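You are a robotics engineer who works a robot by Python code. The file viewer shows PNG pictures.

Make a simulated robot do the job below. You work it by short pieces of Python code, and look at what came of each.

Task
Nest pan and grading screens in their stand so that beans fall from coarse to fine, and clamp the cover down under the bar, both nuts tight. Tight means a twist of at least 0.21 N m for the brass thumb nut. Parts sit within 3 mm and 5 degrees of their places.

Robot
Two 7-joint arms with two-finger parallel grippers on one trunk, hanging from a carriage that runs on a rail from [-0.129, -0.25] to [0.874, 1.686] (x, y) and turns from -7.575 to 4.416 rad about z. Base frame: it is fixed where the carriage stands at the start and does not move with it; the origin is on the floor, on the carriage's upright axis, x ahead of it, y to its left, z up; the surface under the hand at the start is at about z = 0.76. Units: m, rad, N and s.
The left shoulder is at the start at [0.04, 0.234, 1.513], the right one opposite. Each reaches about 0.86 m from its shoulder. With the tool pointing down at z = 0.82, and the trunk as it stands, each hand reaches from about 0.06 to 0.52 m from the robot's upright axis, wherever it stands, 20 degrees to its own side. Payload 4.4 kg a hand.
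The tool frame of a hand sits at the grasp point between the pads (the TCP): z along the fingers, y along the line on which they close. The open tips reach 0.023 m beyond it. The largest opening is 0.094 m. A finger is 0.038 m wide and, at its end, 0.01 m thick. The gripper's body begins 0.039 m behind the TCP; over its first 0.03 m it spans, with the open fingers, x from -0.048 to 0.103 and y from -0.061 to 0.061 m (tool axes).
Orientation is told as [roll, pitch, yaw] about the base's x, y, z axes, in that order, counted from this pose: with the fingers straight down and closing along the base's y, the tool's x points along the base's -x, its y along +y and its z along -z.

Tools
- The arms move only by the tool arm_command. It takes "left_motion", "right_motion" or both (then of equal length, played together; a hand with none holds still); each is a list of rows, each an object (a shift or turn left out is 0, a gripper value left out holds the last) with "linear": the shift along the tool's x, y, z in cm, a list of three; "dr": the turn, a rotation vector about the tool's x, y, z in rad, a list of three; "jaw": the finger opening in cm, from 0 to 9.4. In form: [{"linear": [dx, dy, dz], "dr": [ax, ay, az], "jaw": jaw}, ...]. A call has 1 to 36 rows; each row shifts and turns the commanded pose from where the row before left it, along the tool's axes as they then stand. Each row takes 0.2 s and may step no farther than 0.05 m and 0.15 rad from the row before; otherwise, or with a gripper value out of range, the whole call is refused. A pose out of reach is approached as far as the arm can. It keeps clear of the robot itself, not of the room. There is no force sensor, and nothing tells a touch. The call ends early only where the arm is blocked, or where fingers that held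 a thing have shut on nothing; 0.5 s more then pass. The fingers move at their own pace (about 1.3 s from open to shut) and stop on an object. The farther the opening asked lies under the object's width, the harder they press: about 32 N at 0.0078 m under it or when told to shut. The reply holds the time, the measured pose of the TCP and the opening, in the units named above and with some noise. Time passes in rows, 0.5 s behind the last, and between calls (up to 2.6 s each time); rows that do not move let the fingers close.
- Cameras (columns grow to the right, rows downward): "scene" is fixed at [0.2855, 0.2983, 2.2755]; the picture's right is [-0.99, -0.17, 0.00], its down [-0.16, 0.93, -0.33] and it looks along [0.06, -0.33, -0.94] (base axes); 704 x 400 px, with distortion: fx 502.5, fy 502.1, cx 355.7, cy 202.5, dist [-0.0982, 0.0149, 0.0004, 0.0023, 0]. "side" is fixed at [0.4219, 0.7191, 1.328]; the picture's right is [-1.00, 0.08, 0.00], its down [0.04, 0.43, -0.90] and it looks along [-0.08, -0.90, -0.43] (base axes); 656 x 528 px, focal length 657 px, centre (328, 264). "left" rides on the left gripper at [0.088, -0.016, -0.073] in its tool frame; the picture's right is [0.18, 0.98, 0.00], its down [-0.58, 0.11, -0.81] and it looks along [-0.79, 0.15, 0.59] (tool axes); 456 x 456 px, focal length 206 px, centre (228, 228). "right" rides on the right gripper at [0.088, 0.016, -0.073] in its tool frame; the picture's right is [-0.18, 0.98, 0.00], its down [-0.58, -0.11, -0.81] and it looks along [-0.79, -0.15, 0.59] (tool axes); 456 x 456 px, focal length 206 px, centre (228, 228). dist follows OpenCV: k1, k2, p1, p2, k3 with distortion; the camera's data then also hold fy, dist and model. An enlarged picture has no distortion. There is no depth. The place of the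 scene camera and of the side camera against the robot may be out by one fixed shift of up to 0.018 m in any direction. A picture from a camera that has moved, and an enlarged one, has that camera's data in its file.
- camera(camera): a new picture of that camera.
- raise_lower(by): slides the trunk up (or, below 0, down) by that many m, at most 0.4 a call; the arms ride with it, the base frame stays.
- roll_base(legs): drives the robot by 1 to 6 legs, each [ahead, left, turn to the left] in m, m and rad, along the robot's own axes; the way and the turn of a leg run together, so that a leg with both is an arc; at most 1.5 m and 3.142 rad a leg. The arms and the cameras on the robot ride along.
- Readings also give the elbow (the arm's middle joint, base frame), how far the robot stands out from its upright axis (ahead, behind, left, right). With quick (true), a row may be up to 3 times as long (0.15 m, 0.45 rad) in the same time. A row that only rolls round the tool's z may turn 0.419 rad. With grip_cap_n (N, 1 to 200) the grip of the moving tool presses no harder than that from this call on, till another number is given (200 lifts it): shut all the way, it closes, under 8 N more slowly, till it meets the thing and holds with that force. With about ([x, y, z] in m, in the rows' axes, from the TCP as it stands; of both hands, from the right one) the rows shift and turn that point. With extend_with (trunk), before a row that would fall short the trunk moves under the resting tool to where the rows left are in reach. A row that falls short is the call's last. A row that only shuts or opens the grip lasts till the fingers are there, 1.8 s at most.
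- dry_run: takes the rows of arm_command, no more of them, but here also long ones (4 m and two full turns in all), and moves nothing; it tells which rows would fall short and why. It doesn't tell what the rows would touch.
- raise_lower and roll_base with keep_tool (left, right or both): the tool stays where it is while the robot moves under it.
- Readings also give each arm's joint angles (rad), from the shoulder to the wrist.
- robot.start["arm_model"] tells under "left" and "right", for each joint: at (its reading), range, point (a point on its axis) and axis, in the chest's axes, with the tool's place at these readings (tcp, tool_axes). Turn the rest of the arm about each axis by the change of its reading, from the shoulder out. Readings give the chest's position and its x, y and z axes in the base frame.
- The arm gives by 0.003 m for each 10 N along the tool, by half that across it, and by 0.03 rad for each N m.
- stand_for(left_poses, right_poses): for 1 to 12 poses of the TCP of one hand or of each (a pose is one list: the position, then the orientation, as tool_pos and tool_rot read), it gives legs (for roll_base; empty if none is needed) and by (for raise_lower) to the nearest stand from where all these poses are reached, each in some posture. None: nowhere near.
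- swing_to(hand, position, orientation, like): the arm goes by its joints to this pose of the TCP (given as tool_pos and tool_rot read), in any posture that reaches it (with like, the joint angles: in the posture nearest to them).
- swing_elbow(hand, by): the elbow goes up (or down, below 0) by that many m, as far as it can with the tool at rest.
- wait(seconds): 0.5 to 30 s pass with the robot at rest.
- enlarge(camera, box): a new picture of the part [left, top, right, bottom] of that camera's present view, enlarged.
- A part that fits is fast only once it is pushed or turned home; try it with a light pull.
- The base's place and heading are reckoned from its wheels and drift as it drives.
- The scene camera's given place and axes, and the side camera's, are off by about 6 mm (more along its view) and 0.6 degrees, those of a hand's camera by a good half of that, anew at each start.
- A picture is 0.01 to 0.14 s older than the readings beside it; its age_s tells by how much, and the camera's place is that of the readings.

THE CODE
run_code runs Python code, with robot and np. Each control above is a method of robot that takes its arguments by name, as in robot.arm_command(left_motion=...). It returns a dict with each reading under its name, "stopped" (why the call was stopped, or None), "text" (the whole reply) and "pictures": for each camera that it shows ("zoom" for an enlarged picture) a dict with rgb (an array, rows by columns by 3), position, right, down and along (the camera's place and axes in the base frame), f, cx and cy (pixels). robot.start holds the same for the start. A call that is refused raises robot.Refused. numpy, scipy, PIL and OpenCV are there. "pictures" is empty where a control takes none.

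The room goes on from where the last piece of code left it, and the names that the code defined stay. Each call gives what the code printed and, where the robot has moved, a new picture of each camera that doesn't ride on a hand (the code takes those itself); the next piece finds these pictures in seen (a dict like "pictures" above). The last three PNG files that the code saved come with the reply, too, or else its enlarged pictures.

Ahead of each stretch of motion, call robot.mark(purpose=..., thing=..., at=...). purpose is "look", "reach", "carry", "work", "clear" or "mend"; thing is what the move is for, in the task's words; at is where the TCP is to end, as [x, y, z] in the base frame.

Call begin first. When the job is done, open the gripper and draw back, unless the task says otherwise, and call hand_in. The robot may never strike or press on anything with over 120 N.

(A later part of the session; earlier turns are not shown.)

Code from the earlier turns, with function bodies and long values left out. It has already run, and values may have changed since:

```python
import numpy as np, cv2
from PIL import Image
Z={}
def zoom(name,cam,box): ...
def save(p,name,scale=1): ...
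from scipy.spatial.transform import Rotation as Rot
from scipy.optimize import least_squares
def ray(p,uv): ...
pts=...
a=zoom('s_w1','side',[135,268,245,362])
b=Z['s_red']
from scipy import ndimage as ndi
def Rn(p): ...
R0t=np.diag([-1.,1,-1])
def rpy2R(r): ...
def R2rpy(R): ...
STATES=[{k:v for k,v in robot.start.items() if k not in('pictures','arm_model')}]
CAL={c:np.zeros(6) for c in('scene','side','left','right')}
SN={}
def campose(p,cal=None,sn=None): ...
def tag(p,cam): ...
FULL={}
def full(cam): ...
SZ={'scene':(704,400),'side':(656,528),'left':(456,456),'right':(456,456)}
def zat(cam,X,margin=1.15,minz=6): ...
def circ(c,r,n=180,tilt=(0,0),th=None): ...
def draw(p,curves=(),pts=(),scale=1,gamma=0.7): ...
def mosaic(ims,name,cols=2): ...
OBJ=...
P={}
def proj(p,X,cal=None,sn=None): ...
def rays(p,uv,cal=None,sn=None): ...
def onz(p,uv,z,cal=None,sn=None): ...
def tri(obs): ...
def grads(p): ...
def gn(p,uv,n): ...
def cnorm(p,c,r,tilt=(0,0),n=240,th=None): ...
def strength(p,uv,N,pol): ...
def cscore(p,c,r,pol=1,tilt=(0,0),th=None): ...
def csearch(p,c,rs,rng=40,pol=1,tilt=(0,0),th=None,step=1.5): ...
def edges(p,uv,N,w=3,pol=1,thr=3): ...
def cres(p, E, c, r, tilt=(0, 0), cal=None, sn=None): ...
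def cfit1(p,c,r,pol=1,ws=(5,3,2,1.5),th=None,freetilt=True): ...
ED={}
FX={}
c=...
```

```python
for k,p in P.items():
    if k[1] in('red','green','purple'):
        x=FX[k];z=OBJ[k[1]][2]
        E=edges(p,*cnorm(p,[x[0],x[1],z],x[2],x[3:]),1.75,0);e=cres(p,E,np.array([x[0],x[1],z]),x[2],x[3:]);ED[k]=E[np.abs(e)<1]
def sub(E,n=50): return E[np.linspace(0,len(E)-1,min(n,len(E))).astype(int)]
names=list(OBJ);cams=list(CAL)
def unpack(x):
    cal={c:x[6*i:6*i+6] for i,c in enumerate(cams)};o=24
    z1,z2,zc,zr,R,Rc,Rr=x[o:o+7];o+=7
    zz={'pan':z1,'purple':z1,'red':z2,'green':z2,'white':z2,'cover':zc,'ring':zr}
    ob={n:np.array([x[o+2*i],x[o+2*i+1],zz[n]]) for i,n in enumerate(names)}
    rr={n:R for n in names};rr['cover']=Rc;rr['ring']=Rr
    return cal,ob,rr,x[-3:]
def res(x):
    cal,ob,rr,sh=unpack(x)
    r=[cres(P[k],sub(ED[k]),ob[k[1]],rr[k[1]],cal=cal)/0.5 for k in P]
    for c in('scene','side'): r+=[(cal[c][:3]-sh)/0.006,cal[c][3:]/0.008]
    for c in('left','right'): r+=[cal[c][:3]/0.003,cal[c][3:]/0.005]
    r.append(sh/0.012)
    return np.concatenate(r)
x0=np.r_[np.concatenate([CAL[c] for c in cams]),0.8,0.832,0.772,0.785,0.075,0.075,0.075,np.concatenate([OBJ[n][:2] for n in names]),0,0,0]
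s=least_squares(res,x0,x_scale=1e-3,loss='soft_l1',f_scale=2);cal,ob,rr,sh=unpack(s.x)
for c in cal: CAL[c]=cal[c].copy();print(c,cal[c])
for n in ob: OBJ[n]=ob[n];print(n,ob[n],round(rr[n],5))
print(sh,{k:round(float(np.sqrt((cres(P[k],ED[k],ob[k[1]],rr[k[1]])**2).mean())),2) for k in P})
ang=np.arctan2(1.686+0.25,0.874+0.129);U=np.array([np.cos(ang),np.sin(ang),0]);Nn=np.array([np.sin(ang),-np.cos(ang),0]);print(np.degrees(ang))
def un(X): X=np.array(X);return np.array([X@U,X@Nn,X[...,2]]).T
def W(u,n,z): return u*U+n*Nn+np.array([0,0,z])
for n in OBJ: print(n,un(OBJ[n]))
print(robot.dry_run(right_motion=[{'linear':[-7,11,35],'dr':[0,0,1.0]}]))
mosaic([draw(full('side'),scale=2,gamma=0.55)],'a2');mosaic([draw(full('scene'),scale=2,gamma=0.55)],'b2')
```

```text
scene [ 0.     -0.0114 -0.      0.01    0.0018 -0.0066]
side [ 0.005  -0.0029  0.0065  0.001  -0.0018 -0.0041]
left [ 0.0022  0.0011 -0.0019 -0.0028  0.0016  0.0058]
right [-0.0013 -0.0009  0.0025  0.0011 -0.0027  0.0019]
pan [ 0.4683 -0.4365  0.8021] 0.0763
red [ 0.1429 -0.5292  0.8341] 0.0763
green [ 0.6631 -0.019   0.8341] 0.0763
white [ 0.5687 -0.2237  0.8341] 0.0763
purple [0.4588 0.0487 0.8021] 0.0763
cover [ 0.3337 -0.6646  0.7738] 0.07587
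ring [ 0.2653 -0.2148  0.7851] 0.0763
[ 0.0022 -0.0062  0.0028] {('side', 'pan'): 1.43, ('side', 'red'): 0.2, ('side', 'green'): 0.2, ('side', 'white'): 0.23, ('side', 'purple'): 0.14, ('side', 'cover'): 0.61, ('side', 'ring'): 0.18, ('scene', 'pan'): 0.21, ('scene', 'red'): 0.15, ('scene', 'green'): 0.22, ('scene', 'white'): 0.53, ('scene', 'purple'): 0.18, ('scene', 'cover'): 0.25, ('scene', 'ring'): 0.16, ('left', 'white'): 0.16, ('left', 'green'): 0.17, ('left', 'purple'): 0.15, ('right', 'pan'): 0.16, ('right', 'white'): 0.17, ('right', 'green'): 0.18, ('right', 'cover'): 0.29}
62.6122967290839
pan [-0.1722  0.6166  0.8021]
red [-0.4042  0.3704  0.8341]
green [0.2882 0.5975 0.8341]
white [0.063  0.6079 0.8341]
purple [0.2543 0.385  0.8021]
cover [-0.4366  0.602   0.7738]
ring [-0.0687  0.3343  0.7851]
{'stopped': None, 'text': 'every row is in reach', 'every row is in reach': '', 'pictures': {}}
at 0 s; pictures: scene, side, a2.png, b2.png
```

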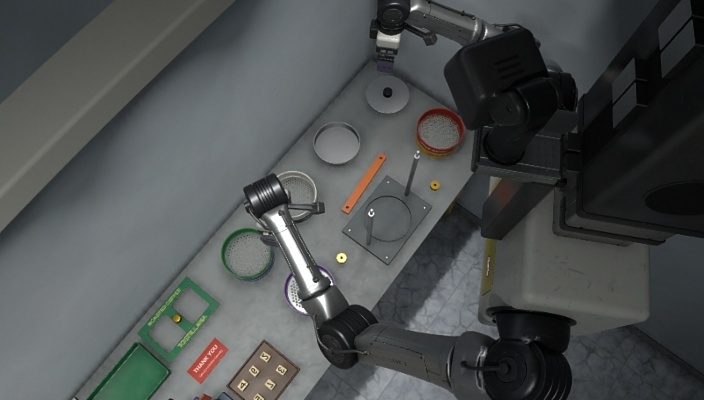

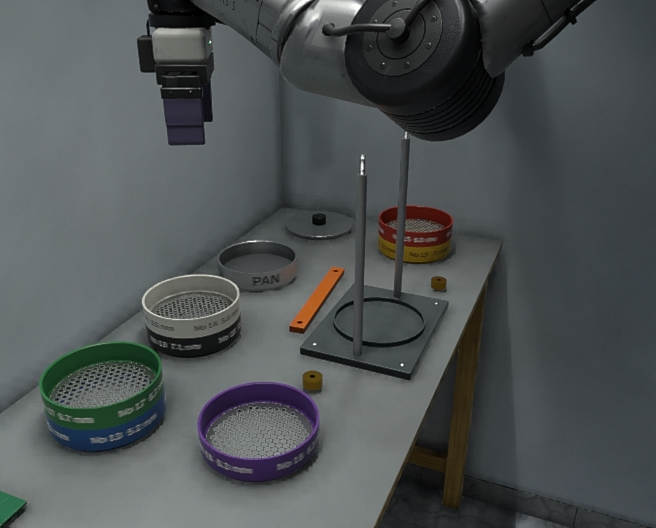

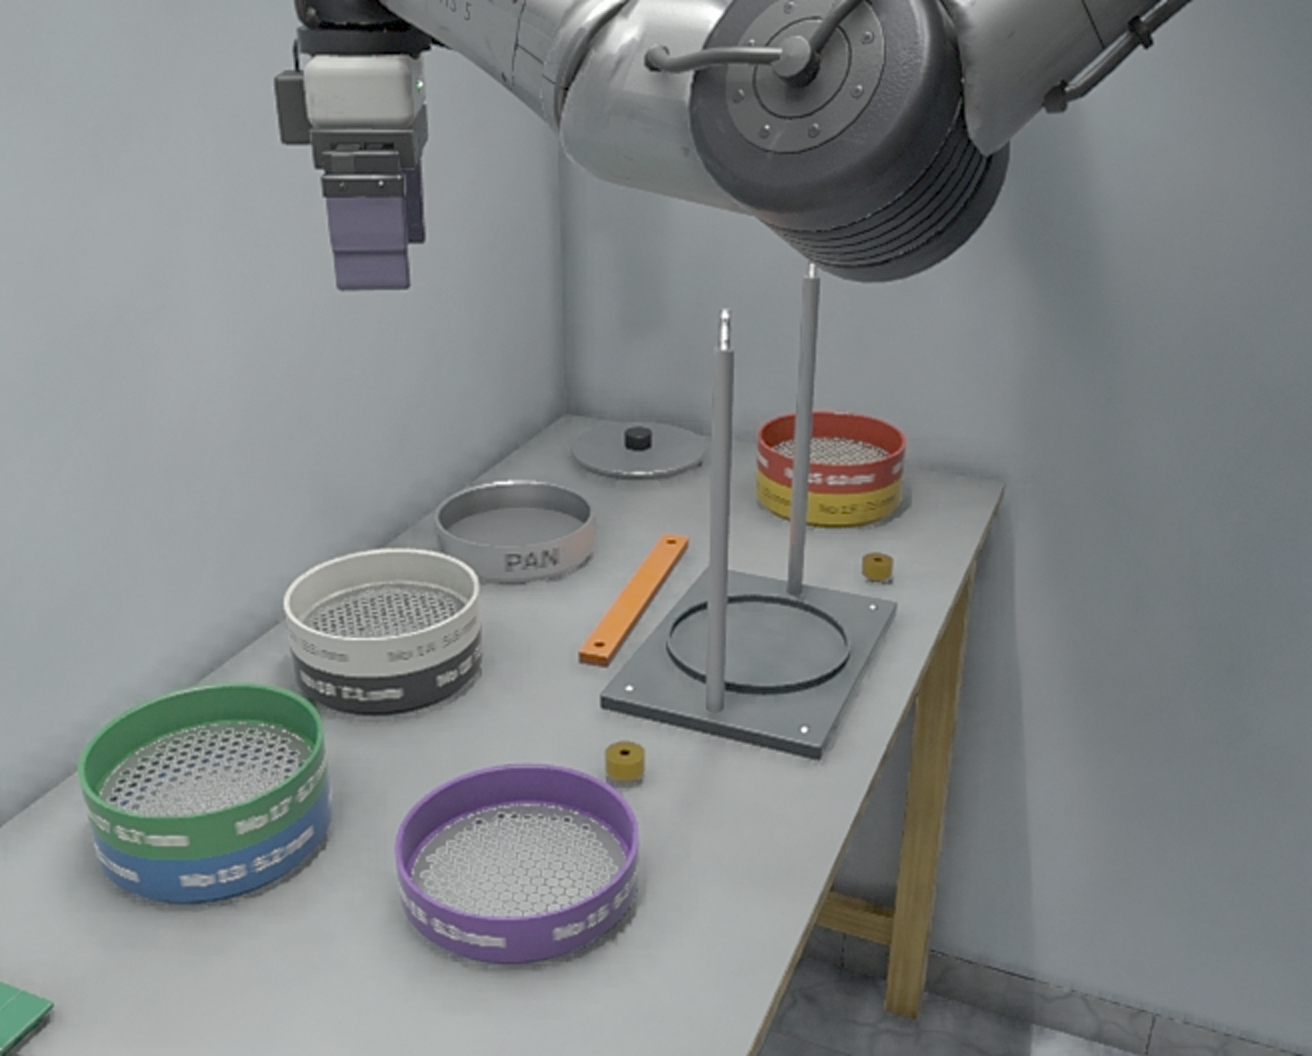

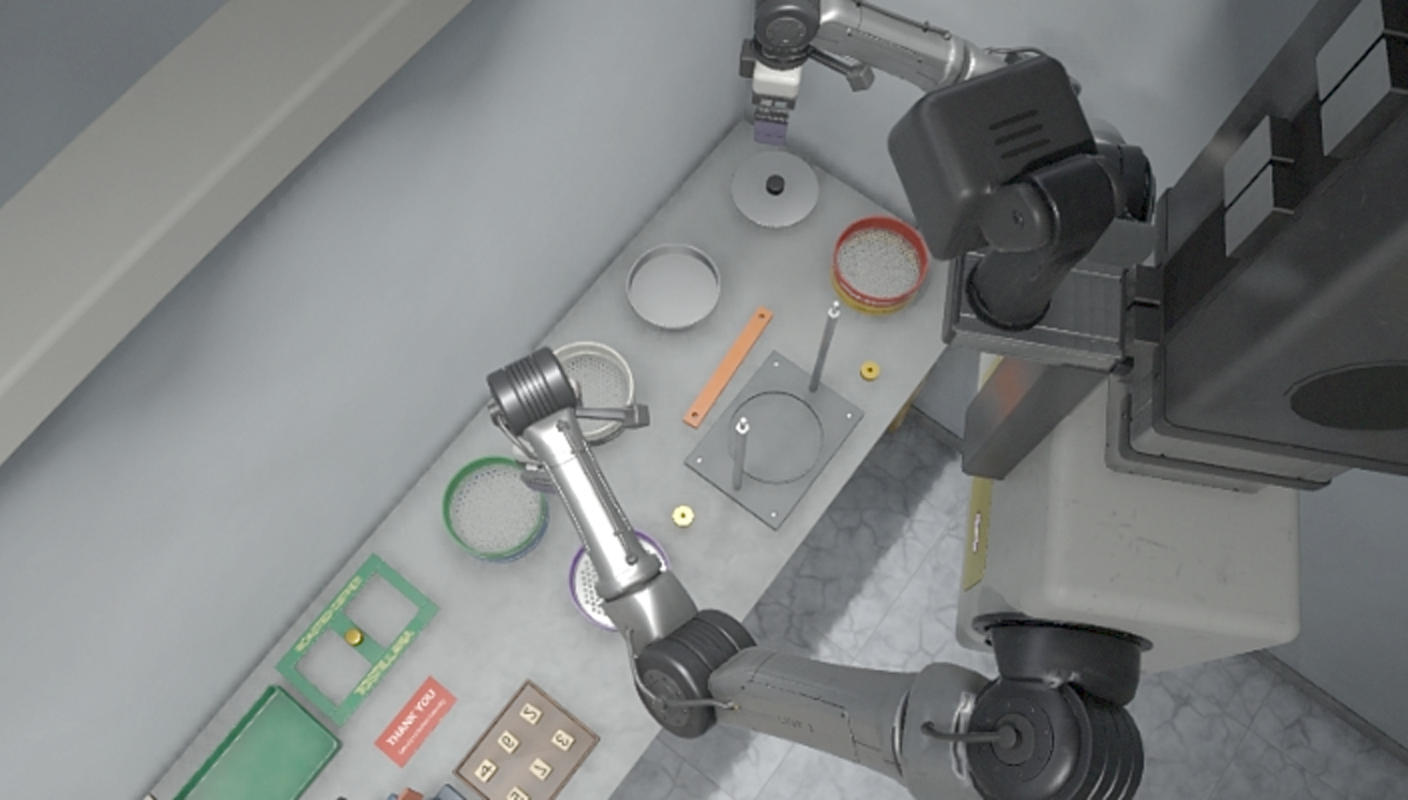

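```python
sd=full('side');sc=full('scene');ZT=0.762
def f2(p,uv,z): return un(onz(p,[[uv[0]/2-.25,uv[1]/2-.25]],z)[0])
print('table',[f2(sd,uv,ZT) for uv in[(565,415),(1005,483),(748,1055),(0,828)]])
print('table',[f2(sc,uv,ZT) for uv in[(744,121),(940,352),(610,797),(150,790)]])
print('floor/wall',[f2(sd,uv,0) for uv in[(925,1003),(1150,1055),(830,980)]])
print('floor/wall scene',[f2(sc,uv,0) for uv in[(1255,660),(1400,765),(915,410)]])
print('stencil',[f2(sc,uv,ZT) for uv in[(375,555),(440,608),(340,727),(277,668)]])
print('card',[f2(sc,uv,ZT) for uv in[(433,677),(458,698),(402,767),(375,745)]])
print('tray',[f2(sc,uv,ZT+0.01) for uv in[(528,681),(600,740),(455,772)]])
for k in Z: tag(Z[k],{'s':'side','t':'scene','l':'left'}[k[0]])
S=Z['s_stand'];T=Z['t_stand']
for k,(a,b) in pts.items(): X,e=tri([(S,a),(T,b)]);OBJ[k]=X;print(k,X,un(X),e)
for k,o in {'rod1top':[(Z['s_rods'],(182,262)),(T,(268,206.5))],'rod1':[(Z['s_rods'],(179,391)),(T,(266.5,216))],'rod2':[(Z['s_rods'],(465.5,154)),(T,(400,48))],'knob':[(Z['s_pan'],(447,124)),(Z['t_back'],(343,123))]}.items():
    X,e=tri(o);OBJ[k]=X;print(k,X,un(X),e)
c=OBJ['purple'];r=OBJ['red'];g=OBJ['ring']
q=zat('side',np.vstack([circ(r,0.077),circ(r-[0,0,0.075],0.077)]))
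dz=lambda d:np.array([0,0,d])
mosaic([draw(P['side','purple'],[circ(c-dz(0.030),0.0732),circ(c-dz(0.001),0.0732)],scale=1.5),draw(q,[circ(r-dz(0.032),0.0762),circ(r-dz(0.064),0.0762),circ(r-dz(0.072),0.072)],scale=1.5),draw(P['side','ring'],[circ(g-dz(0.010),0.0762),circ(g-dz(0.010),0.0732)],scale=1.5),draw(P['side','pan'],[circ(OBJ['pan']-dz(0.03),0.0732),circ(OBJ['pan']-dz(0.04),0.072),circ(OBJ['pan'],0.0762)],scale=1.5)],'a3')
```

```text
table [array([-0.5212,  0.7363,  0.762 ]), array([-0.5227,  0.2042,  0.762 ]), array([0.3278, 0.2044, 0.762 ]), array([0.342 , 0.7377, 0.762 ])]
table [array([-0.5231,  0.7316,  0.762 ]), array([-0.3556,  0.2062,  0.762 ]), array([0.506, 0.204, 0.762]), array([0.9237, 0.7402, 0.762 ])]
floor/wall [array([-0.5192,  0.2208,  0.    ]), array([-0.5443, -0.0638,  0.    ]), array([-0.5098,  0.3496,  0.    ])]
floor/wall scene [array([-0.5342, -0.7439,  0.    ]), array([-0.5279, -1.1354,  0.    ]), array([-0.5638,  0.2146,  0.    ])]
stencil [array([0.4556, 0.7115, 0.762 ]), array([0.4536, 0.5767, 0.762 ]), array([0.6764, 0.5776, 0.762 ]), array([0.6746, 0.7124, 0.762 ])]
card [array([0.5363, 0.5168, 0.762 ]), array([0.536 , 0.4672, 0.762 ]), array([0.6604, 0.4672, 0.762 ]), array([0.6625, 0.5193, 0.762 ])]
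tray [array([0.453 , 0.3996, 0.772 ]), array([0.453 , 0.2638, 0.772 ]), array([0.6158, 0.4   , 0.772 ])]
riv1 [ 0.3755 -0.156   0.7772] [0.0342 0.4051 0.7772] [0.1356 0.1356]
riv2 [ 0.2485 -0.0905  0.7768] [0.0339 0.2623 0.7768] [0.0369 0.0369]
riv3 [ 0.155  -0.2706  0.7772] [-0.169   0.2621  0.7772] [0.0447 0.0447]
h1 [ 0.3961 -0.228   0.7747] [-0.0203  0.4566  0.7747] [0.1354 0.1354]
h2 [ 0.3187 -0.4165  0.7747] [-0.2232  0.4745  0.7747] [0.0335 0.0335]
n1 [ 0.3845 -0.0634  0.7818] [0.1206 0.3705 0.7818] [0.1856 0.1856]
n2 [ 0.1321 -0.3515  0.7815] [-0.2513  0.279   0.7815] [0.1973 0.1973]
rod1top [ 0.3118 -0.1239  1.0893] [0.0334 0.3339 1.0893] [0.2463 0.2463]
rod1 [ 0.312  -0.1244  1.0621] [0.0331 0.3342 1.0621] [0.0667 0.0667]
rod2 [ 0.218  -0.3057  1.0619] [-0.1711  0.3342  1.0619] [0.1479 0.1479]
knob [ 0.3337 -0.6635  0.792 ] [-0.4356  0.6016  0.792 ] [0.0917 0.0917]
at 0 s; pictures: a3.png
```

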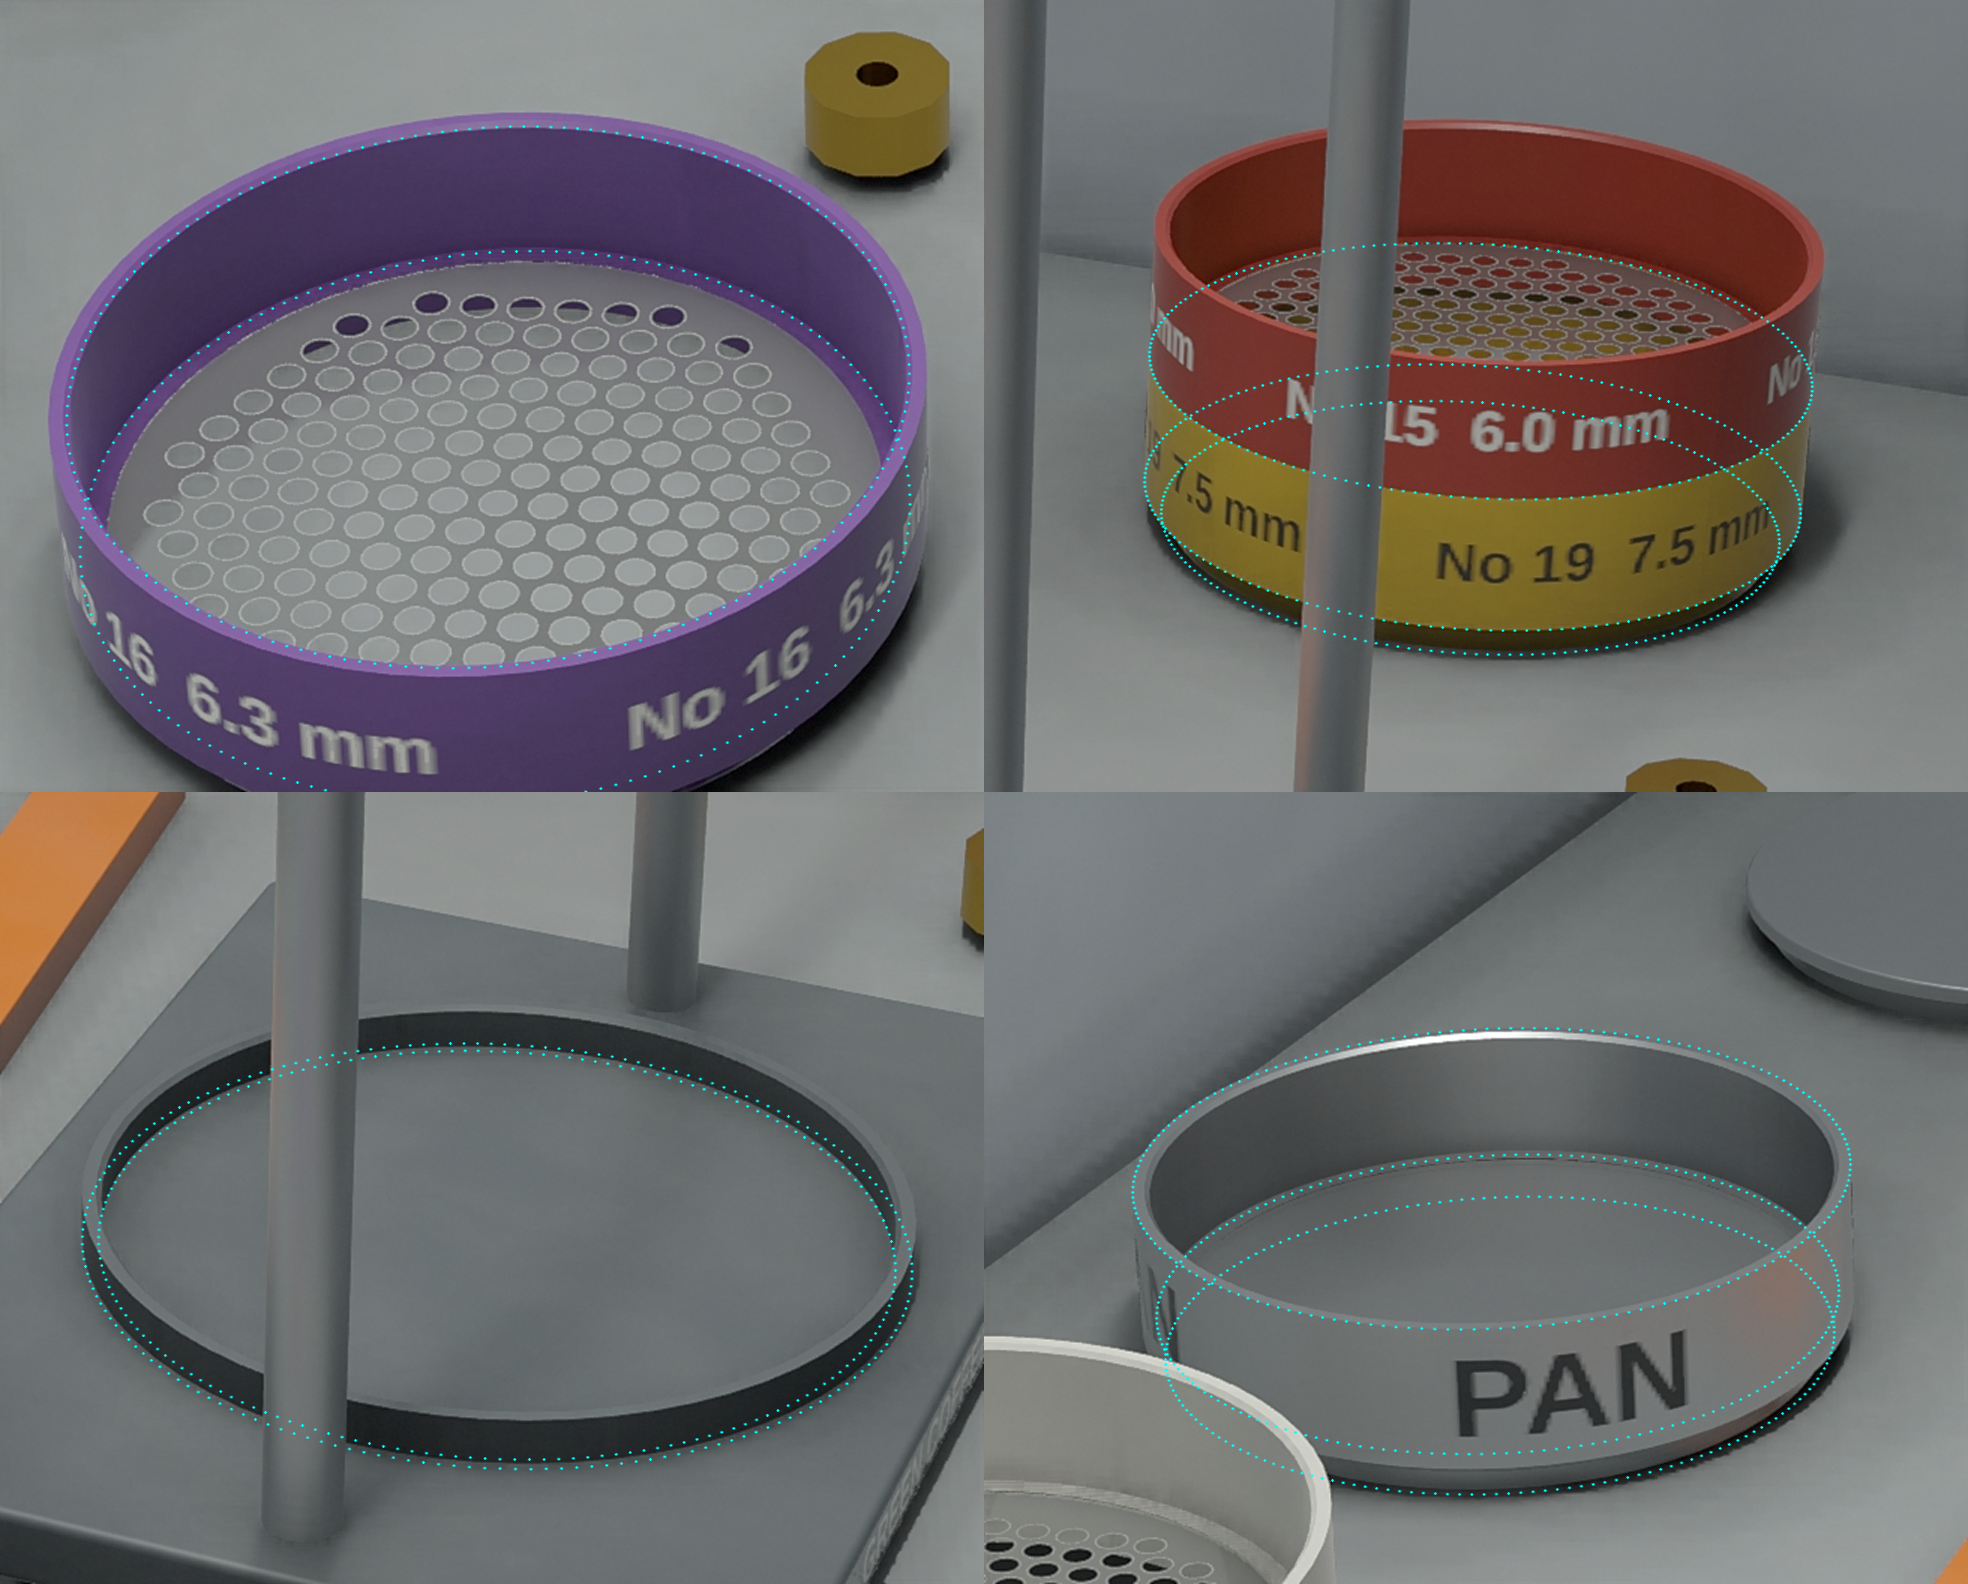

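```python
AM=robot.start['arm_model']
AMn={h:{k:np.array(v) for k,v in AM[h].items()} for h in AM}
def rod(ax,a):
    K=np.array([[0,-ax[2],ax[1]],[ax[2],0,-ax[0]],[-ax[1],ax[0],0]]);return np.eye(3)+np.sin(a)*K+(1-np.cos(a))*K@K
def Rz(a): return np.array([[np.cos(a),-np.sin(a),0],[np.sin(a),np.cos(a),0],[0,0,1]])
def fk(h,q,ch):
    m=AMn[h];R=ch[1].copy();t=np.array(ch[0],float);ps=[];axs=[]
    for i in range(7):
        a=m['axis'][i]/np.linalg.norm(m['axis'][i]);p=m['point'][i]
        ps.append(R@p+t);axs.append(R@a)
        Q=rod(a,q[i]-m['at'][i]);t=t+R@(p-Q@p);R=R@Q
    return R@m['tcp']+t,R@m['tool_axes'].T,np.array(ps),np.array(axs)
def chest(st=None):
    st=st or STATES[-1];return np.array(st['chest position']),np.array(st['chest axes']).T
def qnow(h,st=None): return np.array((st or STATES[-1])[h+'_joint angles'])
def spheres(h,q,ch):
    p,R,ps,ax=fk(h,q,ch);S=[]
    def seg(a,b,r1,r2,n):
        for s in np.linspace(0,1,n): S.append([*(a+(b-a)*s),r1+(r2-r1)*s])
    ua=(ps[2]-ps[1])/np.linalg.norm(ps[2]-ps[1])
    seg(ps[1],ps[1]+ua*0.32,0.06,0.052,7)
    seg(ps[3]-ax[3]*0.02,ps[3]+ax[3]*0.02,0.063,0.063,3)
    seg(ps[3],ps[4],0.055,0.05,4)
    seg(ps[4],ps[5],0.042,0.038,9)
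    seg(ps[5]-ax[5]*0.018,ps[5]+ax[5]*0.018,0.045,0.045,3)
    seg(ps[5],p-R[:,2]*0.075,0.042,0.048,4)
    sg=-1 if h=='left' else 1
    seg(p+R@[0.03,sg*0.006,-0.105],p+R@[0.088,sg*0.016,-0.075],0.012,0.022,4)
    return np.array(S)
ims=[]
for cam in('side','scene'):
    p=full(cam);im=draw(p,scale=1.5)
    for h in('left','right'):
        for s in spheres(h,qnow(h),chest()):
            R,o=campose(p);d=(s[:3]-o)@R[:,2];uv=proj(p,s[:3])[0]*1.5
            cv2.circle(im,(int(uv[0]),int(uv[1])),int(1.5*p['f']*s[3]/d),(0,255,255),1)
    ims.append(im)
mosaic(ims,'a4')
print('right arm min u',(spheres('right',qnow('right'),chest())[:,:3]@U-spheres('right',qnow('right'),chest())[:,3]).min())
yaw=lambda d:np.radians(d)
Lp=[[*W(0.288,0.523,0.80),0,0,yaw(62.6)],[*W(0.09,0.54,0.80),0,0,yaw(80)],[*W(-0.069,0.26,0.85),0,0,yaw(62.6)],[*W(0.033,0.334,1.11),0,0,0]]
Rp=[[*W(-0.2,0.55,0.80),0,0,yaw(40)],[*W(-0.436,0.60,0.80),0,0,yaw(-100)],[*W(-0.069,0.26,0.82),0,0,yaw(62.6)],[*W(-0.171,0.334,1.11),0,0,0]]
print(robot.stand_for(left_poses=Lp,right_poses=Rp))
```

```text
right arm min u -0.5265022245504083
{'stopped': None, 'text': 'legs: [[-0.0352, -0.0679, 0.0], [0.0, 0.0, -0.262]]\nby: -0.5', 'legs': [[-0.0352, -0.0679, 0.0], [0.0, 0.0, -0.262]], 'by': -0.5, 'pictures': {}}
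at 0 s; pictures: scene, side
```

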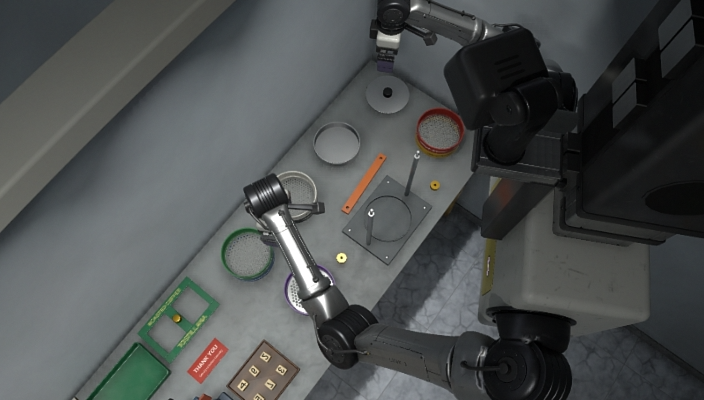

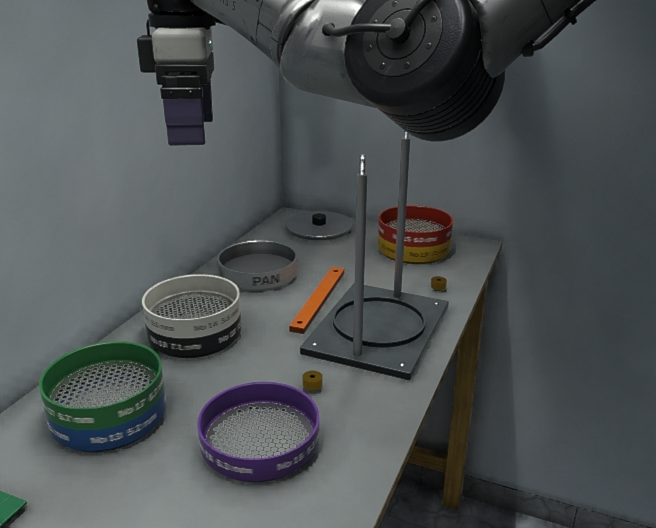

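View /workdir/runs/start0/a4.png

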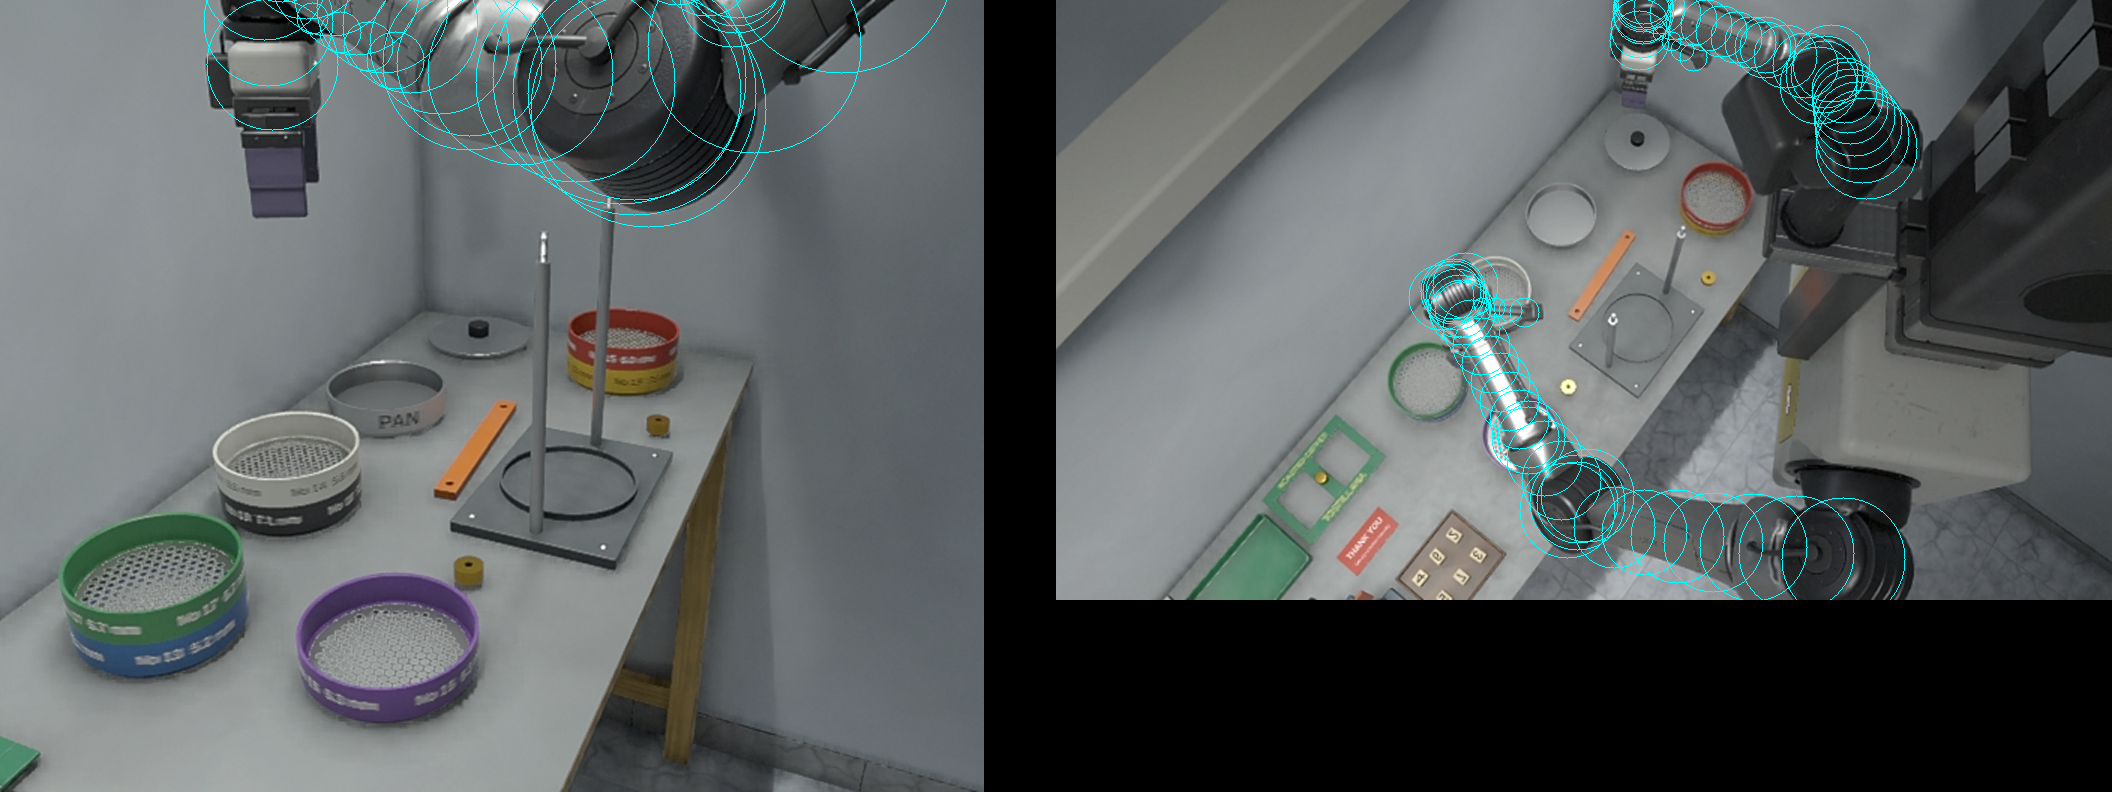

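```python
mosaic([ims[0]],'a5');mosaic([ims[1]],'b5')
def swivel(h,ps,ch):
    S,E,Wr=ps[1],ps[3],ps[5];a=(Wr-S)/np.linalg.norm(Wr-S)
    out=ch[1][:,1]*(1 if h=='left' else -1)
    o=out-a*(a@out);o/=np.linalg.norm(o);d=np.cross(o,a)*(1 if h=='left' else -1)
    e=E-S;return np.arctan2(e@o,e@d)
def jac(p,ps,ax): return np.vstack([np.cross(ax,p-ps).T,ax.T])
def ik(h,pos,R,ch,q0,sw=None,it=60):
    q=np.array(q0,float);rg=AMn[h]['range']
    for k in range(it):
        p,Rc,ps,ax=fk(h,q,ch);e=np.r_[pos-p,Rot.from_matrix(R@Rc.T).as_rotvec()*0.3];J=jac(p,ps,ax);J[3:]*=0.3
        if sw is not None:
            s=swivel(h,ps,ch);g=np.zeros(7)
            for i in range(4):
                p2=ps.copy();p2[i+1:]+=1e-5*np.cross(ax[i],ps[i+1:]-ps[i]);g[i]=(swivel(h,p2,ch)-s)/1e-5
            J=np.vstack([J,g*0.2]);e=np.r_[e,0.2*((sw-s+np.pi)%(2*np.pi)-np.pi)]
        if np.linalg.norm(e)<1e-4: break
        dq=J.T@np.linalg.solve(J@J.T+1e-4*np.eye(len(e)),e);dq*=min(1,0.4/np.abs(dq).max());q+=dq;q[3]=max(q[3],0.15)
    return q,np.linalg.norm(e)
RODS=[OBJ['rod1'][:2],OBJ['rod2'][:2]]
def clear(h,q,ch):
    S=spheres(h,q,ch)
    dr=min((np.sqrt(((S[:,:2]-r)**2).sum(1)+np.maximum(S[:,2]-1.09,0)**2)-S[:,3]-0.008).min() for r in RODS)
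    return dr,(S[:,:3]@U-S[:,3]).min()+0.535
HT=ang-np.pi/2
def TR(a): return rpy2R([0,0,HT+np.radians(a)])   # a: yaw in table frame, 0 = camera toward robot
def rimpose(c,phi,side):
    # phi: degrees from the near point of the rim, + toward right(-u)... side=+1: yaw +90 at phi 0
    d=-Nn*np.cos(np.radians(phi))-U*np.sin(np.radians(phi))
    return c+d*0.0735,TR(phi+90*side)
g=OBJ['ring']
tasks=[('right','pan',*rimpose(OBJ['pan'],45,-1)),('right','pan@',*rimpose(g+dz(0.032),0,-1)),('right','hi@',*rimpose(g+dz(0.36),0,-1)),('right','yel',*rimpose(OBJ['red']-dz(0.032),0,-1)),('right','cover',OBJ['knob'],TR(-30)),('right','bar',(OBJ['h1']+OBJ['h2'])/2+dz(0.015),TR(-90)),('right','nut',OBJ['rod2']+dz(0.04),TR(0)),
('left','blue',*rimpose(OBJ['green']-dz(0.032),0,1)),('left','black',*rimpose(OBJ['white']-dz(0.032),-30,1)),('left','blue@',*rimpose(g+dz(0.064),0,1)),('left','hi@',*rimpose(g+dz(0.36),0,1)),('left','nut',OBJ['rod1']+dz(0.04),TR(0))]
def table(u0,hd,z):
    ch=(W(u0,0,z),Rz(np.radians(hd)));print('STAND',u0,hd,z)
    for h,n,p,R in tasks:
        out=[];q=np.array([0.3,0.3,-0.5 if h=='left' else 0.3,1.2,0,-1.2,0])
        for sw in(0,15,30,45,60,80):
            q,e=ik(h,p,R,ch,q,np.radians(sw));rg=AMn[h]['range'];lim=[i+1 for i in range(7) if not rg[i,0]<=q[i]<=rg[i,1]]
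            a,b=clear(h,q,ch);out.append('far'.ljust(14) if e>2e-3 else ('%4d/%3d %s'%(a*1e3,min(b*1e3,199),''.join('j%d'%i for i in lim))).ljust(14))
        print(h[0],n.ljust(6),*out,np.round(q,1))
table(0,0,1.40);table(0,-27.4,1.38);table(0.0,-15,1.36)
```

```text
STAND 0 0 1.4
r pan      34/182         67/144         97/114        121/ 94        139/ 86        150/ 86       [ 0.5  0.9 -1.3  1.2  1.1 -0.8  1.6]
r pan@     28/199         28/168         28/127         28/102         28/ 95 j7       6/100 j7    [ 0.2  0.7 -1.3  1.9  0.4 -1.3  3.3]
r hi@     112/199 j4j6    65/199 j4j6    24/199 j4j6j7   14/166 j4j6j7   45/147 j4j6j7  110/144 j4j7  [ 0.8  0.8 -1.3  2.8  1.1 -1.9  3.8]
r yel     116/ 34        116/ -7        116/-37        116/-55        116/-57        116/-50 j7    [-0.4  1.3 -1.   1.7  0.4 -0.4  3.1]
r cover    93/ 36        113/ 36        131/ 36        148/ 36        161/ 36        174/ 36       [ 0.5  1.  -1.3  0.6  1.8 -0.7  0.5]
r bar     -44/199        -21/175          3/140         25/116         44/107         64/108       [ 0.5  0.8 -1.3  1.5  0.8 -1.   2.9]
r nut      30/187 j4j6    30/112 j4j6    30/ 50 j4j6    30/  4 j4      30/-21 j4      30/-25 j4    [ 0.1  1.4 -0.7  2.7  1.  -1.5  1.7]
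l blue   far            far            far            far            far            far            [ 0.8 -0.2 -6.4  0.2  6.1 -1.1  1.6]
l black  far            far            far            far            far            far            [ 0.9 -0.5 -3.6  0.2  3.1 -0.9  1.4]
l blue@    29/199 j2      29/199 j2      29/199         29/199         29/199         29/199       [ 0.3 -0.2 -1.4  1.3  0.3 -1.5  2.5]
l hi@     112/199 j2j6   112/199 j2j6   112/199 j2j6   103/199 j6      95/199 j6     112/199 j7    [ 0.9 -0.3 -1.5  1.9  1.  -2.   3.1]
l nut      31/199 j2j6    31/199 j6      31/199 j6      31/199 j6      31/199 j6      31/199       [ 1.  -0.  -1.5  1.9  1.  -1.8  1.3]
STAND 0 -27.4 1.38
r pan       0/199         23/196         45/172         65/153         79/140         95/134       [ 0.8  0.3 -1.4  0.8  1.1 -1.   1.3]
r pan@     29/199         28/199         28/197         28/151         28/117         28/ 95       [ 0.4  0.5 -1.4  1.8  0.4 -1.4  2.9]
r hi@     112/199 j6      83/199 j6      45/199 j6      34/161 j6j7    59/124 j6j7   112/ 98 j7    [ 1.1  0.5 -1.4  2.5  1.2 -1.9  3.5]
r yel     116/ 68        116/ 65        116/ 13        116/-29        116/-61        116/-81       [ 0.3  1.1 -1.2  1.7  0.8 -0.9  2.3]
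r cover  far            far            far            far            far            far            [ 0.8  0.3 -2.2  0.2  2.4 -1.1  0.2]
r bar     -19/199        -40/199        -33/198        -13/166          5/144         26/130       [ 0.7  0.4 -1.4  1.2  0.8 -1.2  2.5]
r nut      30/199 j6      30/182 j6      30/111 j6      30/ 51 j6      30/  7 j6      30/-21       [ 1.   0.8 -1.3  2.4  1.1 -1.7  1.5]
l blue    173/199        208/199        235/199        235/199        235/199        235/199       [ 0.8  0.6 -1.4  1.   1.1 -1.   2.1]
l black    49/199         73/199         95/199        113/199        127/199        141/199       [ 0.8  0.2 -1.4  0.8  1.  -1.1  1.8]
l blue@    29/199 j2      29/199         29/199         29/199         29/199         29/199       [ 0.4  0.1 -1.4  1.6  0.4 -1.6  3. ]
l hi@     112/199 j2j6    86/199 j6      49/199 j6      35/199 j6j7    57/199 j6j7   112/199 j7    [ 1.1  0.1 -1.5  2.2  1.2 -1.9  3.6]
l nut      31/199 j6      31/199 j6      31/199 j6      31/199 j6      31/199 j6      31/199       [ 1.   0.4 -1.4  2.2  1.1 -1.8  1.7]
STAND 0.0 -15 1.36
r pan      12/199         45/166         76/131        103/104        125/ 87        144/ 82       [ 0.7  0.7 -1.3  1.2  1.1 -1.   1.5]
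r pan@     29/199         28/199         28/157         28/117         28/ 93         28/ 85 j7    [ 0.3  0.6 -1.4  2.   0.4 -1.4  3.1]
r hi@     101/199 j4j6    47/199 j4j6     2/199 j4j6j7    3/177 j4j6j7   47/145 j4j6j7  112/126 j4j7  [ 1.1  0.6 -1.4  2.7  1.3 -1.9  3.8]
r yel     116/ 67        116/ 21        116/-25        116/-61        116/-83        116/-89       [-0.1  1.3 -1.   1.8  0.7 -0.7  2.6]
r cover    85/ 37        104/ 36        122/ 36        138/ 36        152/ 36        166/ 36       [ 0.8  0.8 -1.4  0.6  1.6 -0.9  0.5]
r bar     -31/199        -39/199        -14/161          8/128         28/107         49/100       [ 0.6  0.6 -1.4  1.5  0.8 -1.1  2.7]
r nut      30/199 j4j6    30/164 j4j6    30/ 94 j4j6    30/ 36 j4j6    30/ -3 j4      30/-26 j4    [ 0.9  1.1 -1.2  2.6  1.2 -1.7  1.6]
l blue    159/199        186/199        212/199        235/199        235/199        235/199       [ 0.9  0.3 -1.4  0.8  1.1 -1.1  2. ]
l black    44/199         58/199         71/199         84/199         95/199        105/199       [ 0.9 -0.2 -1.4  0.5  1.  -1.1  1.5]
l blue@    29/199 j2      29/199         29/199         29/199         29/199         29/199       [ 0.4 -0.  -1.4  1.6  0.4 -1.6  2.8]
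l hi@     112/199 j2j6    91/199 j2j6    58/199 j6      48/199 j6j7    68/199 j6j7   112/199 j7    [ 1.2 -0.1 -1.5  2.1  1.3 -1.9  3.5]
l nut      31/199 j2j6    31/199 j6      31/199 j6      31/199 j6      31/199 j6      31/199       [ 1.1  0.2 -1.4  2.1  1.2 -1.8  1.6]
at 0 s; pictures: a5.png, b5.png
```

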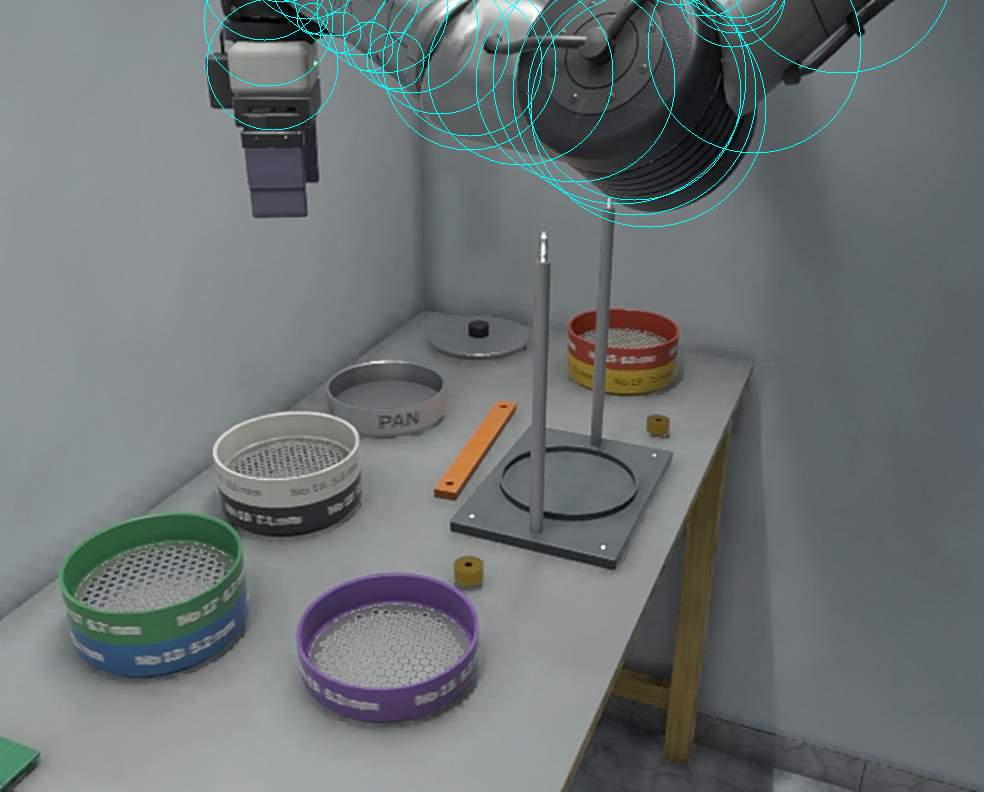

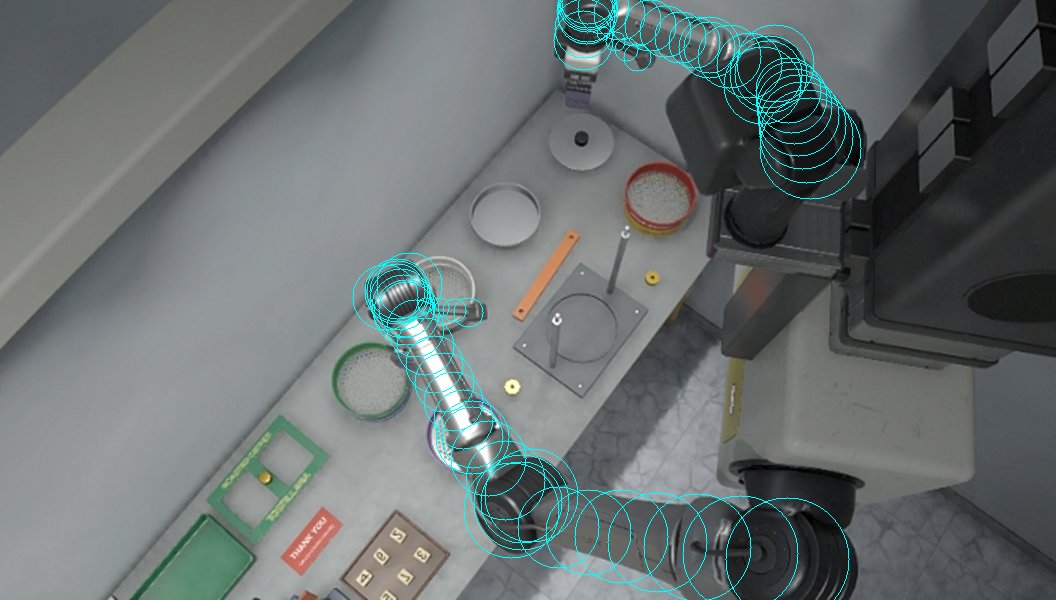

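```python
for h in('left','right'): print(h,np.degrees(swivel(h,fk(h,qnow(h),chest())[2],chest())))
tasks=[('right','pan%d'%ph,*rimpose(OBJ['pan'],ph,1)) for ph in(15,30,45,60)]+[('right','@%.2f'%d,*rimpose(g+dz(d),0,1)) for d in(0.032,0.1,0.16,0.22,0.28)]+[('right','back',*rimpose(g+dz(0.28)+Nn*0.1,0,1)),('right','back2',*rimpose(g+dz(0.25)+Nn*0.2,0,1))]
table(0,0,1.513);table(0,0,1.46)
tasks=[('right','yel',*rimpose(OBJ['red']-dz(0.032),-20,1)),('right','red',*rimpose(OBJ['red']+dz(0.03),-20,1)),('right','mid',*rimpose(W(-0.2,0.22,0.94),0,1)),('right','midy',*rimpose(W(-0.2,0.22,1.06),0,1)),('right','red@',*rimpose(g+dz(0.128),0,1)),('right','yel@',*rimpose(g+dz(0.256),0,1)),
('left','blue',*rimpose(OBJ['green']-dz(0.032),0,-1)),('left','black',*rimpose(OBJ['white']-dz(0.032),-30,-1)),('left','mid',*rimpose(W(0.033,0.22,0.88),-30,-1)),('left','blue@',*rimpose(g+dz(0.064),0,-1)),('left','pur@',*rimpose(g+dz(0.16),0,-1)),('left','blk@',*rimpose(g+dz(0.224),0,-1))]
table(0.06,-45,1.46)
```

```text
left 42.140081172279
right 36.853379744284766
STAND 0 0 1.513
r pan15    -2/199         18/199         38/199         57/192         73/191         92/191       [ 0.5  0.6 -1.4  0.7  1.3 -0.6 -1.2]
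r pan30     9/199         28/199         47/197         64/192         79/191         97/191       [ 0.5  0.6 -1.4  0.6  1.4 -0.6 -1.6]
r pan45    22/199         37/199         51/199         64/199         76/199         92/199       [ 0.5  0.6 -1.4  0.5  1.5 -0.6 -2. ]
r pan60    52/199         56/199         54/199         55/199         56/199         60/199       [ 0.6  0.4 -1.4  0.2  1.7 -0.7 -2.6]
r @0.03    54/199         55/197         56/165         58/146         42/142         13/145       [ 0.2  0.6 -1.4  1.5  0.3 -1.   0.1]
r @0.10    54/199         55/176         56/139         57/116         40/109         10/115       [ 0.2  0.7 -1.3  1.8  0.3 -1.1  0.2]
r @0.16    56/199         56/165         57/124         59/ 99         43/ 90         24/ 96       [ 0.2  0.8 -1.3  2.   0.4 -1.3  0.2]
r @0.22    60/199         60/160         60/116         60/ 88         60/ 79         57/ 85       [ 0.2  0.8 -1.3  2.2  0.4 -1.4  0.2]
r @0.28    73/199         73/162         73/115         73/ 86         73/ 75         73/ 81       [ 0.3  0.9 -1.3  2.3  0.5 -1.6  0.3]
r back     23/199         23/176         23/127         23/ 94         23/ 79         23/ 80       [ 0.5  0.9 -1.3  2.2  0.7 -1.4  0.1]
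r back2    23/199         16/194         36/148         68/116         83/ 99         83/ 99       [ 0.6  0.9 -1.3  1.9  0.9 -1.3 -0.1]
STAND 0 0 1.46
r pan15     6/199         34/177         60/153         81/138        100/133        120/134       [ 0.5  0.8 -1.3  1.   1.1 -0.8 -1. ]
r pan30    18/199         45/171         69/148         90/134        109/129        129/129       [ 0.5  0.8 -1.3  1.   1.2 -0.7 -1.3]
r pan45    23/196         46/168         69/148         92/135        112/131        134/131       [ 0.5  0.8 -1.3  0.9  1.2 -0.7 -1.7]
r pan60    14/195         39/171         63/153         86/142        107/138        130/138       [ 0.5  0.8 -1.3  0.9  1.3 -0.7 -2. ]
r @0.03    54/199         55/180         56/144         58/122         40/116         10/121       [ 0.2  0.7 -1.4  1.7  0.3 -1.1  0.1]
r @0.10    54/199         55/166         56/125         56/100         38/ 92          6/ 98       [ 0.2  0.7 -1.3  2.   0.4 -1.3  0.2]
r @0.16    56/199         56/160         57/116         55/ 89         37/ 80         12/ 86       [ 0.2  0.8 -1.3  2.1  0.4 -1.4  0.2]
r @0.22    60/199         60/161         60/115         60/ 86         53/ 75         42/ 81       [ 0.3  0.9 -1.3  2.3  0.5 -1.5  0.3]
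r @0.28    73/199 j6      73/170 j6      73/123 j6      73/ 92         73/ 80         73/ 85       [ 0.4  0.9 -1.3  2.5  0.6 -1.7  0.3]
r back     23/199 j6      23/183 j6      23/131 j6      23/ 95         23/ 77         23/ 77       [ 0.5  1.  -1.3  2.3  0.8 -1.5  0.2]
r back2     0/199 j6     -14/196         16/146         55/110         83/ 91         83/ 88       [ 0.7  1.  -1.3  2.   0.9 -1.4 -0.1]
STAND 0.06 -45 1.46
r yel     140/ 56        139/ 56        139/ 56        139/ 56        140/ 56        141/ 45       [ 0.5  0.6 -1.4  1.1  1.  -0.9 -0.9]
r red     140/ 56        139/ 56        139/ 56        140/ 56        140/ 40        142/ 10       [ 0.6  0.8 -1.3  1.4  0.9 -1.  -0.8]
r mid     130/199        133/199        133/191        133/124        129/ 67        124/ 15       [ 0.2  0.9 -1.3  2.1  0.5 -1.3 -0.6]
r midy    139/199 j6     139/199 j6     139/174        139/101        139/ 40        139/-14       [ 0.4  0.9 -1.3  2.5  0.6 -1.6 -0.5]
r red@     57/199         57/199         55/199         54/199         55/172         56/129       [ 0.4  0.4 -1.4  1.8  0.5 -1.5 -0.6]
r yel@     64/199         64/199 j6      64/199 j6      64/199         64/146         64/100       [ 0.6  0.4 -1.4  2.1  0.7 -1.7 -0.4]
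l blue    210/199        242/199        247/199        247/199        246/199        247/199       [ 0.6  0.7 -1.4  1.   1.1 -0.8 -0.8]
l black    80/199         99/199        117/199        132/199        142/199        151/199       [ 0.7  0.3 -1.4  0.7  1.  -0.9 -1.3]
l mid     123/199        120/199        116/199        114/199        112/199        110/199       [ 0.1  0.4 -1.4  1.9  0.2 -1.4 -0.4]
l blue@    54/199         54/199         56/199         57/199         44/199         22/199       [ 0.4  0.1 -1.4  1.4  0.4 -1.3  0. ]
l pur@     55/199         56/199         57/199         54/199         37/199         12/199       [ 0.5  0.2 -1.4  1.7  0.5 -1.6  0.1]
l blk@     60/199 j2      60/199         60/199         60/199         43/199         31/199       [ 0.6  0.2 -1.4  1.9  0.6 -1.7  0.2]
at 0 s; pictures: none, as the robot has not moved
```

```python
def toolread(h,st=None):
    st=st or STATES[-1];return np.array(st[h+'_tool_pos']),rpy2R(st[h+'_tool_rot'])
def line(a,b,n=20): return np.linspace(a,b,n)
def fingers(p,R,w):
    C=[]
    for s in(-1,1):
        for y in(w/2,w/2+0.01):
            C+=[line([-0.019,s*y,0.023],[0.019,s*y,0.023]),line([-0.019,s*y,0.023],[-0.019,s*y,-0.01]),line([0.019,s*y,0.023],[0.019,s*y,-0.01])]
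    return np.vstack(C)@R.T+p
ims=[];FP={}
for h,cam in(('left','side'),('right','scene'),('left','scene')):
    F=fingers(*toolread(h),0.094);q=zat(cam,F+dz(0.015));FP[h,cam]=q;ims.append(draw(q,[F],scale=1.4))
mosaic(ims,'a6');ims=[]
for h in('left','right'):
    F=fingers(*toolread(h),0.094)
    for i,part in enumerate((F[:120],F[120:])):
        q=zat(h,part,1.7);FP[h,i]=q;ims.append(draw(q,[F],scale=1.5,gamma=0.5))
mosaic(ims,'b6')
def jpath(h,q0,q1,ch=None):
    ch=ch or chest()
    for s in np.linspace(0,1,11):
        q=q0+(q1-q0)*s;p,R,ps,ax=fk(h,q,ch);print(round(s,1),un(p),np.round(np.array(clear(h,q,ch))*1e3),round(np.degrees(swivel(h,ps,ch))),R2rpy(R))
pg,Rg=rimpose(OBJ['pan'],20,1)
q1,e=ik('right',pg+dz(0.07),Rg,chest(),qnow('right'),np.radians(48));print(q1,e)
jpath('right',qnow('right'),q1)
```

```text
[ 0.2043  0.6638 -0.6286  1.1176  0.7831 -1.0367 -1.2705] 8.056378697805351e-07
0.0 [-0.2955  0.5349  1.2342] [251.   8.] 37 [0.0003 0.0001 0.0004]
0.1 [-0.2805  0.5484  1.1968] [238.  18.] 35 [ 0.0442 -0.0054  0.127 ]
0.2 [-0.2655  0.5585  1.1582] [224.  28.] 35 [ 0.0761 -0.018   0.2543]
0.3 [-0.2508  0.5653  1.119 ] [211.  39.] 35 [ 0.0955 -0.0338  0.3834]
0.4 [-0.2369  0.5688  1.0797] [193.  50.] 35 [ 0.1029 -0.0495  0.5159]
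0.5 [-0.2245  0.5694  1.0409] [176.  62.] 36 [ 0.0992 -0.062   0.6533]
0.6 [-0.2138  0.5675  1.0031] [159.  73.] 38 [ 0.0864 -0.0685  0.7968]
0.7 [-0.2055  0.5636  0.9668] [142.  85.] 40 [ 0.0668 -0.0668  0.9471]
0.8 [-0.1998  0.5584  0.9326] [127.  98.] 42 [ 0.0436 -0.0553  1.1047]
0.9 [-0.1971  0.5528  0.9009] [114. 110.] 45 [ 0.0201 -0.033   1.2696]
1.0 [-0.1973  0.5475  0.8721] [104. 123.] 48 [-0.      0.      1.4419]
at 0 s; pictures: a6.png, b6.png
```

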